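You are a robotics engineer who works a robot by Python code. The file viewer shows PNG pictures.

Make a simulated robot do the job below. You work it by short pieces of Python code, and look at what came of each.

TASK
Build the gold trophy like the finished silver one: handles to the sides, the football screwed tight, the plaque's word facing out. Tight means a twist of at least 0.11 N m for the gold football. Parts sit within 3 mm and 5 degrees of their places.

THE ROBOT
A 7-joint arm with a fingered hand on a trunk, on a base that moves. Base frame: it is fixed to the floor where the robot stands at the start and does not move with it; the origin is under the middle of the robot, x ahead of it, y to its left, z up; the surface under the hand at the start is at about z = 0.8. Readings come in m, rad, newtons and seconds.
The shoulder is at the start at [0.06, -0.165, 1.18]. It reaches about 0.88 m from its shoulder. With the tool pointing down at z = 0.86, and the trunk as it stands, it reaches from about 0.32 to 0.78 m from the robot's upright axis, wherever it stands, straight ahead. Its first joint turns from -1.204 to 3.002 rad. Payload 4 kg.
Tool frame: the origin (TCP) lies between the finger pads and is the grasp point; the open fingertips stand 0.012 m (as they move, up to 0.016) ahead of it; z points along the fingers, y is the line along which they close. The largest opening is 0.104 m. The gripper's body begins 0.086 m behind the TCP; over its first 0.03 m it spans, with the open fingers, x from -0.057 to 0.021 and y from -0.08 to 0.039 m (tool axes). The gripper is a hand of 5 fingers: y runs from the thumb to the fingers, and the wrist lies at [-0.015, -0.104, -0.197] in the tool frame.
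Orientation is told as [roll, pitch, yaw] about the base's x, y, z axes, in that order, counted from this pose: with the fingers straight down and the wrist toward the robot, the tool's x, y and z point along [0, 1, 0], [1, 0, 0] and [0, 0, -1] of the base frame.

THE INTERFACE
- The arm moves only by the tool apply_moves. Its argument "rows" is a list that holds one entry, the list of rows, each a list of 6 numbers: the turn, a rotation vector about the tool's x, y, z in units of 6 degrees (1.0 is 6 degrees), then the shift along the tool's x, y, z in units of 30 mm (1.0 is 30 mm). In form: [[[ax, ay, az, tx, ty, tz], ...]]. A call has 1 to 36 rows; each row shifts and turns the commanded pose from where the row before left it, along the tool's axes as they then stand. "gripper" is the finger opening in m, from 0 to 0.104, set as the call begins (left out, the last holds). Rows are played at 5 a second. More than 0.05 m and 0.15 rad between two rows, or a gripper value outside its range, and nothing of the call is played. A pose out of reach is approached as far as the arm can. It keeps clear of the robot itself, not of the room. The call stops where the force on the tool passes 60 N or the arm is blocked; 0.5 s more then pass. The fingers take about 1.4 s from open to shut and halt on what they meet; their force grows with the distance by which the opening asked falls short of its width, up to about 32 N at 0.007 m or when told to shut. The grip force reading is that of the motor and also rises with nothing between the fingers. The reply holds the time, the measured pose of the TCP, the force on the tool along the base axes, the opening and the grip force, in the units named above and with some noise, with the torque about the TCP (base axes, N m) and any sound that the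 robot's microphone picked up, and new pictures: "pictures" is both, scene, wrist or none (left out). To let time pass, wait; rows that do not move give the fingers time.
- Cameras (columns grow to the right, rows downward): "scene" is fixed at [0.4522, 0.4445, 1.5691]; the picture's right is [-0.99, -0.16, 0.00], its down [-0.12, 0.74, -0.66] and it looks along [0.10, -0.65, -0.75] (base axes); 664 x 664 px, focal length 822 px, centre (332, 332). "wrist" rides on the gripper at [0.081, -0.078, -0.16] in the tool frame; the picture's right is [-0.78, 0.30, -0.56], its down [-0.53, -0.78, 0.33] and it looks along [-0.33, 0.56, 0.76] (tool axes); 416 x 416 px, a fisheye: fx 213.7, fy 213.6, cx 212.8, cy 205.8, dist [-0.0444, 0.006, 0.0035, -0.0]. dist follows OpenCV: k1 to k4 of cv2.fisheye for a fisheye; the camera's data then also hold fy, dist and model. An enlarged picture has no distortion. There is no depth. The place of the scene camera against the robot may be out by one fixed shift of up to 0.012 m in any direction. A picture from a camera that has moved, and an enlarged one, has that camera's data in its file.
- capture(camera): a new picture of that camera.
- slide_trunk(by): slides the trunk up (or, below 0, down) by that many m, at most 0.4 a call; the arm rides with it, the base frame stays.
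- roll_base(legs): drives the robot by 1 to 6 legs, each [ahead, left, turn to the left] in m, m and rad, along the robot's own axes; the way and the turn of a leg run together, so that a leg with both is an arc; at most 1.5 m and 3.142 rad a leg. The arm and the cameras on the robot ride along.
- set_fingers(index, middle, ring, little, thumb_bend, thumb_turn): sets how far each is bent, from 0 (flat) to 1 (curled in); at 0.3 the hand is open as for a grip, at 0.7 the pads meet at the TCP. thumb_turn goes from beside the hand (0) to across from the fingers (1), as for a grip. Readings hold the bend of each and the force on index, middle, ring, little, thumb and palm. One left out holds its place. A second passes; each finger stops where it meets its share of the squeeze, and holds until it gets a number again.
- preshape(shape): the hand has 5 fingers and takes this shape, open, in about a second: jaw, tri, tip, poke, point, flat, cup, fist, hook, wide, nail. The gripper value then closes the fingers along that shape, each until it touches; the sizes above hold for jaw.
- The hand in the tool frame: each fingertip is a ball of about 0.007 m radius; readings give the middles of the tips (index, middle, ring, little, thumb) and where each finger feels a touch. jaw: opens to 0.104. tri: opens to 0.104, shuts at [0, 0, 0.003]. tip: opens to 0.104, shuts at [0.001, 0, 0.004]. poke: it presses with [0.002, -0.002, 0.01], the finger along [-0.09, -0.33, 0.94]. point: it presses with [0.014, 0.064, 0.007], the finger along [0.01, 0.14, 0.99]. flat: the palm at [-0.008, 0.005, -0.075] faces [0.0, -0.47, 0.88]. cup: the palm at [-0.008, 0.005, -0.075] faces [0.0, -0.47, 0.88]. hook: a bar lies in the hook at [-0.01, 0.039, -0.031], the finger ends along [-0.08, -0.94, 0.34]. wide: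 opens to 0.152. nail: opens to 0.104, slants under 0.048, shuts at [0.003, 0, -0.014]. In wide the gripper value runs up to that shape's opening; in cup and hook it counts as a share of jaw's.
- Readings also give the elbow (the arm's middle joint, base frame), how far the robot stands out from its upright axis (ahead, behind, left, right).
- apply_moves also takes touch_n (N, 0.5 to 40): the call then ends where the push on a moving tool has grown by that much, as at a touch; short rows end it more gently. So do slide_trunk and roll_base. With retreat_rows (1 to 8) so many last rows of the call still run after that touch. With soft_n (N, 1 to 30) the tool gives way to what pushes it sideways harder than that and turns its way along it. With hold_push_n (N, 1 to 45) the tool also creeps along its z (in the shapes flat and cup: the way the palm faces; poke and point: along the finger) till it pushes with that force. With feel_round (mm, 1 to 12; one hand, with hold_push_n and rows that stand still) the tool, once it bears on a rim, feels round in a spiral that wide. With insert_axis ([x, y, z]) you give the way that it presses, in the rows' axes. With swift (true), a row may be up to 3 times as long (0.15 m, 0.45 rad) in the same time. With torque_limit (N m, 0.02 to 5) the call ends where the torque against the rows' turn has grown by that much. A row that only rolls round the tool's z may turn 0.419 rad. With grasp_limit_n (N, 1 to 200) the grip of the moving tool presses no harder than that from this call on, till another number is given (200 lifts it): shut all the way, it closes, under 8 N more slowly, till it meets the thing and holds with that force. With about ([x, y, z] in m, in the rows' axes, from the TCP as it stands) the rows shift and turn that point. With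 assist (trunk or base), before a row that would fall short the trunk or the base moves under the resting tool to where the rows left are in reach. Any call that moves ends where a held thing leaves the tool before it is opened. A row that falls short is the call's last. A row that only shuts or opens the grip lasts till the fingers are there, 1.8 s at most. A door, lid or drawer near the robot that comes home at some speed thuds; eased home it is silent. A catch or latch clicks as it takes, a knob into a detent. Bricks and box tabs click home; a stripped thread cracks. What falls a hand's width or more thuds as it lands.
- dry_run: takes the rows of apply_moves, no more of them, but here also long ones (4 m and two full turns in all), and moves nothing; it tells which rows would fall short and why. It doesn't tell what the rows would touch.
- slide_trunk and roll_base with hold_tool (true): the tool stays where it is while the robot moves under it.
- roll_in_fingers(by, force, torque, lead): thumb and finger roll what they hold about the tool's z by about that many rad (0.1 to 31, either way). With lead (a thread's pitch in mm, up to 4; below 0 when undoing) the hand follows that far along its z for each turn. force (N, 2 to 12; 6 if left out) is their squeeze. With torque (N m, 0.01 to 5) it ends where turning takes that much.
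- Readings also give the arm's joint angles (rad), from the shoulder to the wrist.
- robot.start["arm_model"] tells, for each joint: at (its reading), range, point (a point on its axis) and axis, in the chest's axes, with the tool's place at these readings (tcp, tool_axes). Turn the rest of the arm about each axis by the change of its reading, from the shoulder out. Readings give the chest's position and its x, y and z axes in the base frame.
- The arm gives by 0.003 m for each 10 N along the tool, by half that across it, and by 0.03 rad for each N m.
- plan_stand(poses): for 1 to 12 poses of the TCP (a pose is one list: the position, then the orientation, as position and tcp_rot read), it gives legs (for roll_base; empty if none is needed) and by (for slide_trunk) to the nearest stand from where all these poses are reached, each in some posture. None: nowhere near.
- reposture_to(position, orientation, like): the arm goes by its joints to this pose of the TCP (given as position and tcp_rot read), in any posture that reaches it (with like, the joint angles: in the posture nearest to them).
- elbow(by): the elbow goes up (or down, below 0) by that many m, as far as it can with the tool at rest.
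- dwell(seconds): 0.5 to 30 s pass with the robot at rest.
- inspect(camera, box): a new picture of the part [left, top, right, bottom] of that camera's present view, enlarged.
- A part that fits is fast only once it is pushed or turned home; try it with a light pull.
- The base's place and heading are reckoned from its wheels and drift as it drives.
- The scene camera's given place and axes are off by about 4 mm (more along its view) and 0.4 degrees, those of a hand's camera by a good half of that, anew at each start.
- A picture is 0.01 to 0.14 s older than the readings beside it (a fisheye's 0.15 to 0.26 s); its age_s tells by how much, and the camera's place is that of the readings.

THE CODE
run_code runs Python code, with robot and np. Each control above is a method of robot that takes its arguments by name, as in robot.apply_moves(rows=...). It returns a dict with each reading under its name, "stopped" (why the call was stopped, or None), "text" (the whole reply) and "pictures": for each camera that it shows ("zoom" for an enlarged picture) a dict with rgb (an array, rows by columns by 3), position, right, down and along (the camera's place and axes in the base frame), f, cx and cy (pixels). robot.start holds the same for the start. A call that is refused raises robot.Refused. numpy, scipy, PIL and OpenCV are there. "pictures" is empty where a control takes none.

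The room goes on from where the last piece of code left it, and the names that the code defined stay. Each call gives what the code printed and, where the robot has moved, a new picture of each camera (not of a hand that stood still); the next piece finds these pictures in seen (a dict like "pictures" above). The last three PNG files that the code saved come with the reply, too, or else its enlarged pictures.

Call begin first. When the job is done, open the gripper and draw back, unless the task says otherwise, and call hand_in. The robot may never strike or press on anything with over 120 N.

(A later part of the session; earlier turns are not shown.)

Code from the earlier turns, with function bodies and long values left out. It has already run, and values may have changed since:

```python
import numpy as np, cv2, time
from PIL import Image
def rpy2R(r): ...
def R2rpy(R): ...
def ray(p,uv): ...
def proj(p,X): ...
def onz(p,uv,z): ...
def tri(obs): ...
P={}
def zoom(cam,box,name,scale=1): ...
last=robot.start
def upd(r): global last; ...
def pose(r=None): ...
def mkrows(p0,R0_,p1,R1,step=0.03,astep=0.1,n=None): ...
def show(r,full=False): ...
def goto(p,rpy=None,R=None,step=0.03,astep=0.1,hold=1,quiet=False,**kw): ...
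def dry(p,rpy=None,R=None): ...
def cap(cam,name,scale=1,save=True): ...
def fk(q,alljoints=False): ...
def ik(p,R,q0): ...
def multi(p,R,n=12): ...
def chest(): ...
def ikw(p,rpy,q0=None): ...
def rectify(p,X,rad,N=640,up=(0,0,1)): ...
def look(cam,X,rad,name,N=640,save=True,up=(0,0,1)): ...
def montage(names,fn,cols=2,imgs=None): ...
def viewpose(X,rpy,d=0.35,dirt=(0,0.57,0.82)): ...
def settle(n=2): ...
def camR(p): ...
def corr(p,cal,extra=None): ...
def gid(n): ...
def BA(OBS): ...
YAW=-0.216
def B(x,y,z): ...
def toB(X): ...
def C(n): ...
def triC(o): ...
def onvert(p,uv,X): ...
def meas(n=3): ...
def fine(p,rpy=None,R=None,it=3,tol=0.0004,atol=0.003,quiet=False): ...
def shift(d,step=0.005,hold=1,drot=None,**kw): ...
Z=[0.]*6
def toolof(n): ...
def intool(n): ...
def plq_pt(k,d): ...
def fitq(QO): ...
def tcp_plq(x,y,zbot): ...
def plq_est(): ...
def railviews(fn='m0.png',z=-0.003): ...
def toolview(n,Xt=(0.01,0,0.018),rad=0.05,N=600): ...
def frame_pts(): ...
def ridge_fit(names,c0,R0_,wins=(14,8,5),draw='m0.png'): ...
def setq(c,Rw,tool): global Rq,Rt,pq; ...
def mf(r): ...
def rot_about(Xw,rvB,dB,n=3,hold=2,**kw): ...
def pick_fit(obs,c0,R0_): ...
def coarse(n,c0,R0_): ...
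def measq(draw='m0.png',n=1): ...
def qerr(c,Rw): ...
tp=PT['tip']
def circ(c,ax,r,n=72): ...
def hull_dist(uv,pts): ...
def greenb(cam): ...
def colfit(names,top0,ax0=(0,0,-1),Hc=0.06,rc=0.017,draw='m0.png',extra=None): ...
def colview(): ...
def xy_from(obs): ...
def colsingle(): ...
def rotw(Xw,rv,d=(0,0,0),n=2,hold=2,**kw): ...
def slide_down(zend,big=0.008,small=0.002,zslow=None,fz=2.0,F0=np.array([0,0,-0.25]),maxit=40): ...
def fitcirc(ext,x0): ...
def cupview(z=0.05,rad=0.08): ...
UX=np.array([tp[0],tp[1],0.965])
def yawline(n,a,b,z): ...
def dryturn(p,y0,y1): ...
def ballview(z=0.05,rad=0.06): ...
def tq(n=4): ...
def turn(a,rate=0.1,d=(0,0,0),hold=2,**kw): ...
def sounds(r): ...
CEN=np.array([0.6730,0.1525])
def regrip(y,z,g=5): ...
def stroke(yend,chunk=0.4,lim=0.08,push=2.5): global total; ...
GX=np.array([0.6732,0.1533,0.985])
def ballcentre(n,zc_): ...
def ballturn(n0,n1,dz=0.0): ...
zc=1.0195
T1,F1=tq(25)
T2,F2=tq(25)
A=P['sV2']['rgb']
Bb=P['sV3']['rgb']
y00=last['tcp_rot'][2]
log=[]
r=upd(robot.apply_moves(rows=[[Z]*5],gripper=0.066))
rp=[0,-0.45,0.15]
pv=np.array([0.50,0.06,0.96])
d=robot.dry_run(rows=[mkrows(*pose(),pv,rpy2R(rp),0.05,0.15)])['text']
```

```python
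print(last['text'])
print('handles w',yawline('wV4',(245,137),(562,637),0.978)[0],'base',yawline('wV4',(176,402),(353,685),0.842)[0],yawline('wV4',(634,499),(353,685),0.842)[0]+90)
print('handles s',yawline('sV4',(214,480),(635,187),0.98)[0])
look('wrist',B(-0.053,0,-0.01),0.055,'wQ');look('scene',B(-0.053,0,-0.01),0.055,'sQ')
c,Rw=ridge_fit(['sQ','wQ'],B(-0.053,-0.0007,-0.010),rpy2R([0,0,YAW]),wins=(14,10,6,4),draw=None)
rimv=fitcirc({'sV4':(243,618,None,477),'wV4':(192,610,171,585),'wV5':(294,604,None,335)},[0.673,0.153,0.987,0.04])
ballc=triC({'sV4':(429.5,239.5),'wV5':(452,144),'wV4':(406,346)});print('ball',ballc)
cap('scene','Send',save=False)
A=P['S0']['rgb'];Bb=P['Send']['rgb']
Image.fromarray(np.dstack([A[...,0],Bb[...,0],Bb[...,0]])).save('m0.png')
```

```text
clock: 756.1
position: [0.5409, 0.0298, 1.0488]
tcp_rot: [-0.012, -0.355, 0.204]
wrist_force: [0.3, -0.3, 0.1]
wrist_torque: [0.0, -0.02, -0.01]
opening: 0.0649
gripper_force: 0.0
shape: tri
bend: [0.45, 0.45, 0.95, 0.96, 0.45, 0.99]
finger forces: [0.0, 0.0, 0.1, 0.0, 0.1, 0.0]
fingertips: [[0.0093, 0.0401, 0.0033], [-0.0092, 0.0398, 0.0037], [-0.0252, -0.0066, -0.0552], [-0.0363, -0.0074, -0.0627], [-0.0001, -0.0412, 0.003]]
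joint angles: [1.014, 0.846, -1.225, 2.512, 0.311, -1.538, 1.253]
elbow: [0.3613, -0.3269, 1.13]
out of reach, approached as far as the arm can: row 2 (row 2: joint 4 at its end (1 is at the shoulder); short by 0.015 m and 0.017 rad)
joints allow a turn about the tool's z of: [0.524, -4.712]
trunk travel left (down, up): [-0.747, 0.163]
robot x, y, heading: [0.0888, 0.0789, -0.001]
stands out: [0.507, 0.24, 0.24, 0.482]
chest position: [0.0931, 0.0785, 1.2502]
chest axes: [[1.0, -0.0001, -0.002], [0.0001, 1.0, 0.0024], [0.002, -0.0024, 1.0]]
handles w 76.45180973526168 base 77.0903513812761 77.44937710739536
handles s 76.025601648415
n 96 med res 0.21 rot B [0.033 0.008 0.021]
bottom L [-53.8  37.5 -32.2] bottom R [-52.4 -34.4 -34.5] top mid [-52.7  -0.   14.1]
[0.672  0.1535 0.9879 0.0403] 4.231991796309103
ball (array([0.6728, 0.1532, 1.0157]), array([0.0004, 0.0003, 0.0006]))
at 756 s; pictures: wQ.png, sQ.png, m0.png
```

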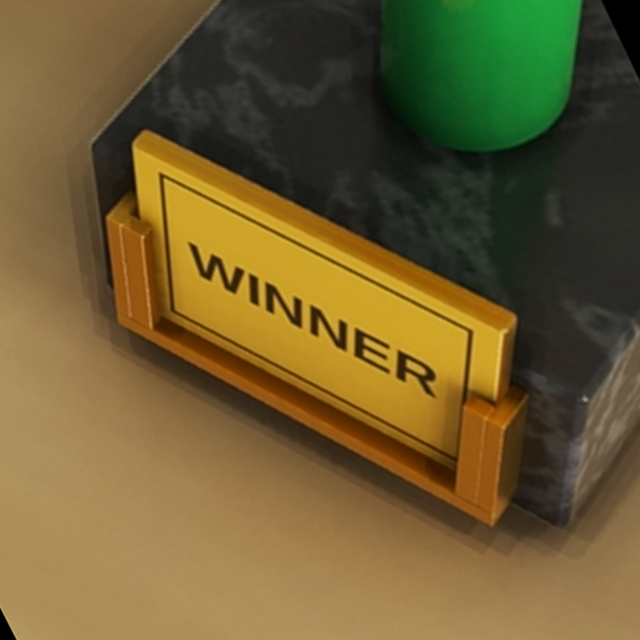

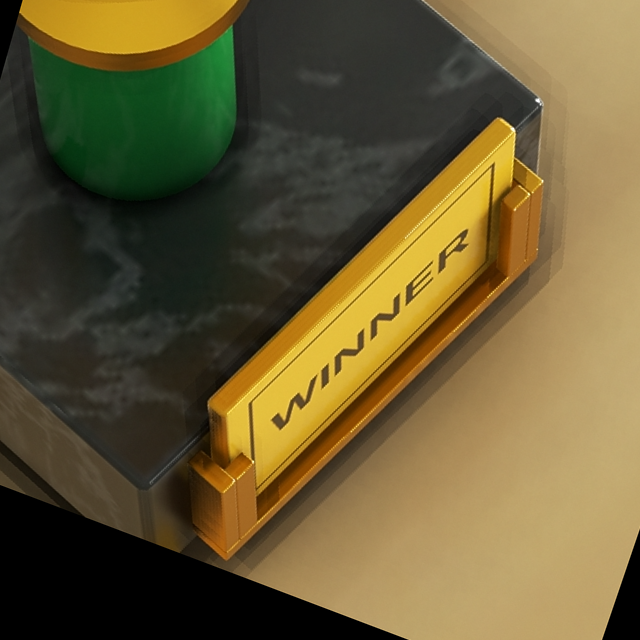

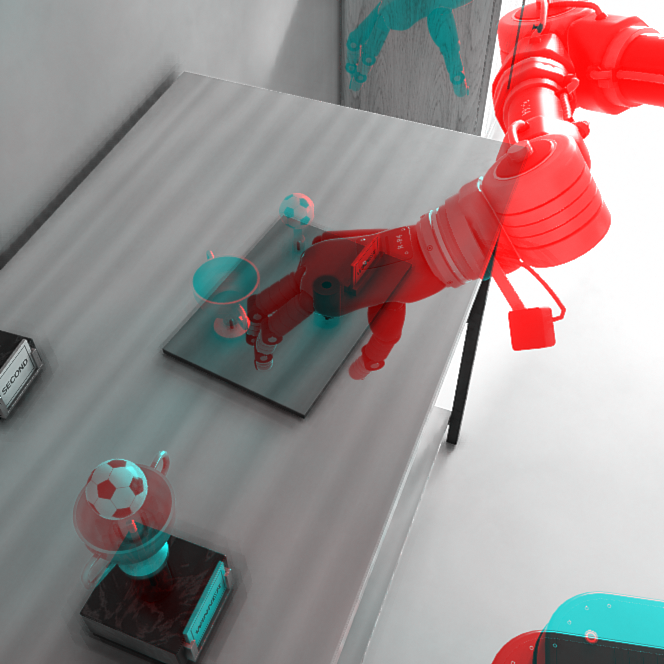

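```python
goto([0.58,-0.08,1.09],[0,0,0.2],step=0.02)
goto([0.54,-0.27,1.10],[0,0,0.1],step=0.025,gripper=0.104,hold=2)
r=upd(robot.preshape(shape='jaw'));r=upd(robot.dwell(seconds=3));show(r);print(sounds(r))
look('scene',UX-[0,0,0.02],0.09,'sV5',N=800,save=False);print(ballturn('sV4','sV5'))
look('wrist',[0.80,0.05,0.90],0.24,'a',N=800)
```

```text
t 757.9 pos [0.58, -0.0812, 1.0896] rot [0.0, 0.0, 0.205] F [0.7, -0.5, 0.1] T [0.0, -0.01, 0.01] open 0.0649 gf 0.1 stop None
t 760.1 pos [0.5395, -0.2701, 1.1004] rot [0.002, 0.001, 0.094] F [0.3, -0.1, -0.1] T [-0.02, 0.0, -0.02] open 0.0986 gf 0.0 stop None
t 764.0 pos [0.5393, -0.2701, 1.1005] rot [0.002, 0.001, 0.094] F [0.7, -0.2, 0.0] T [0.0, 0.0, 0.01] open 0.0987 gf 0.0 stop None
[]
[(np.float64(0.0), np.float64(1.0)), (np.float64(3.15), np.float64(0.84))]
at 764 s; pictures: scene, wrist, a.png
```

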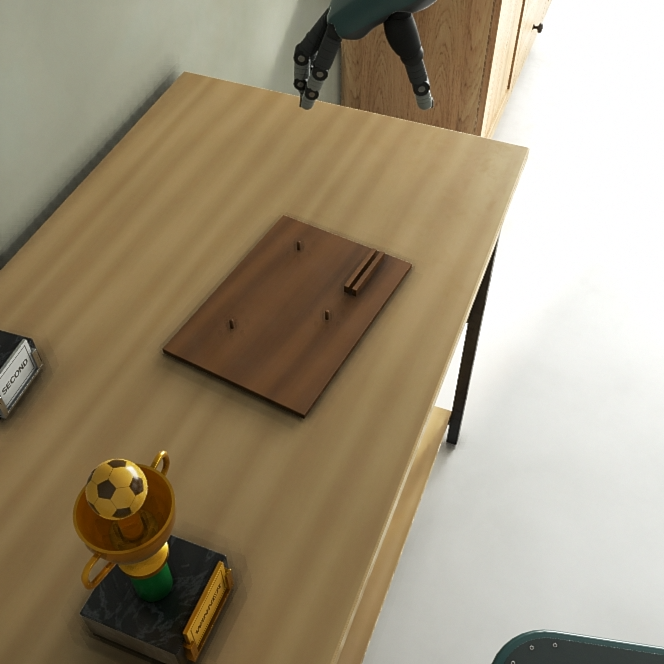

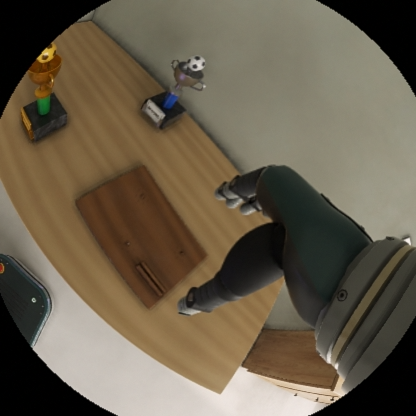

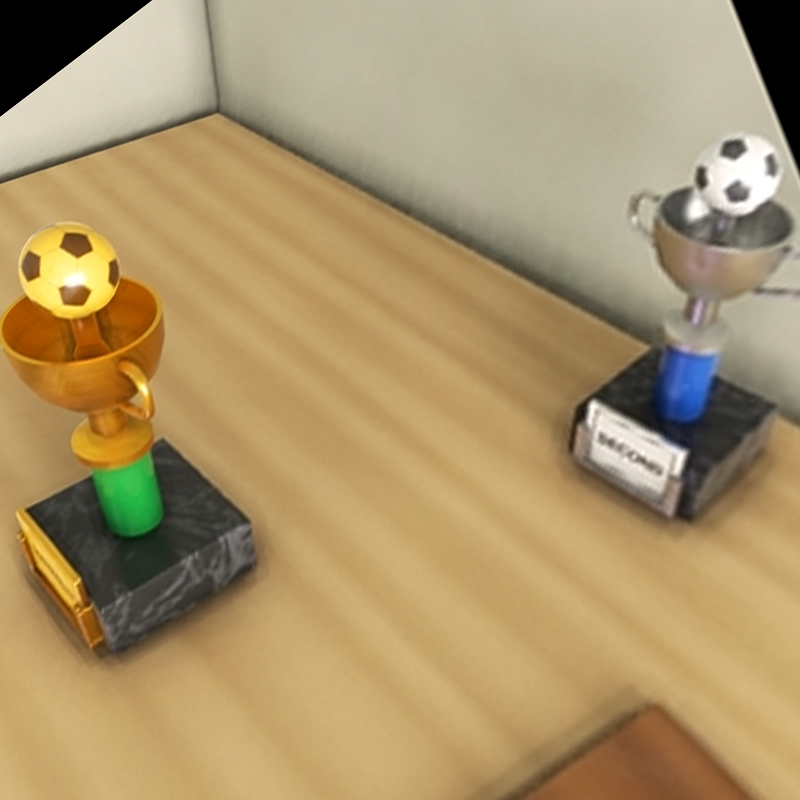

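Request:
hand_in()

```text
Handed in.
```

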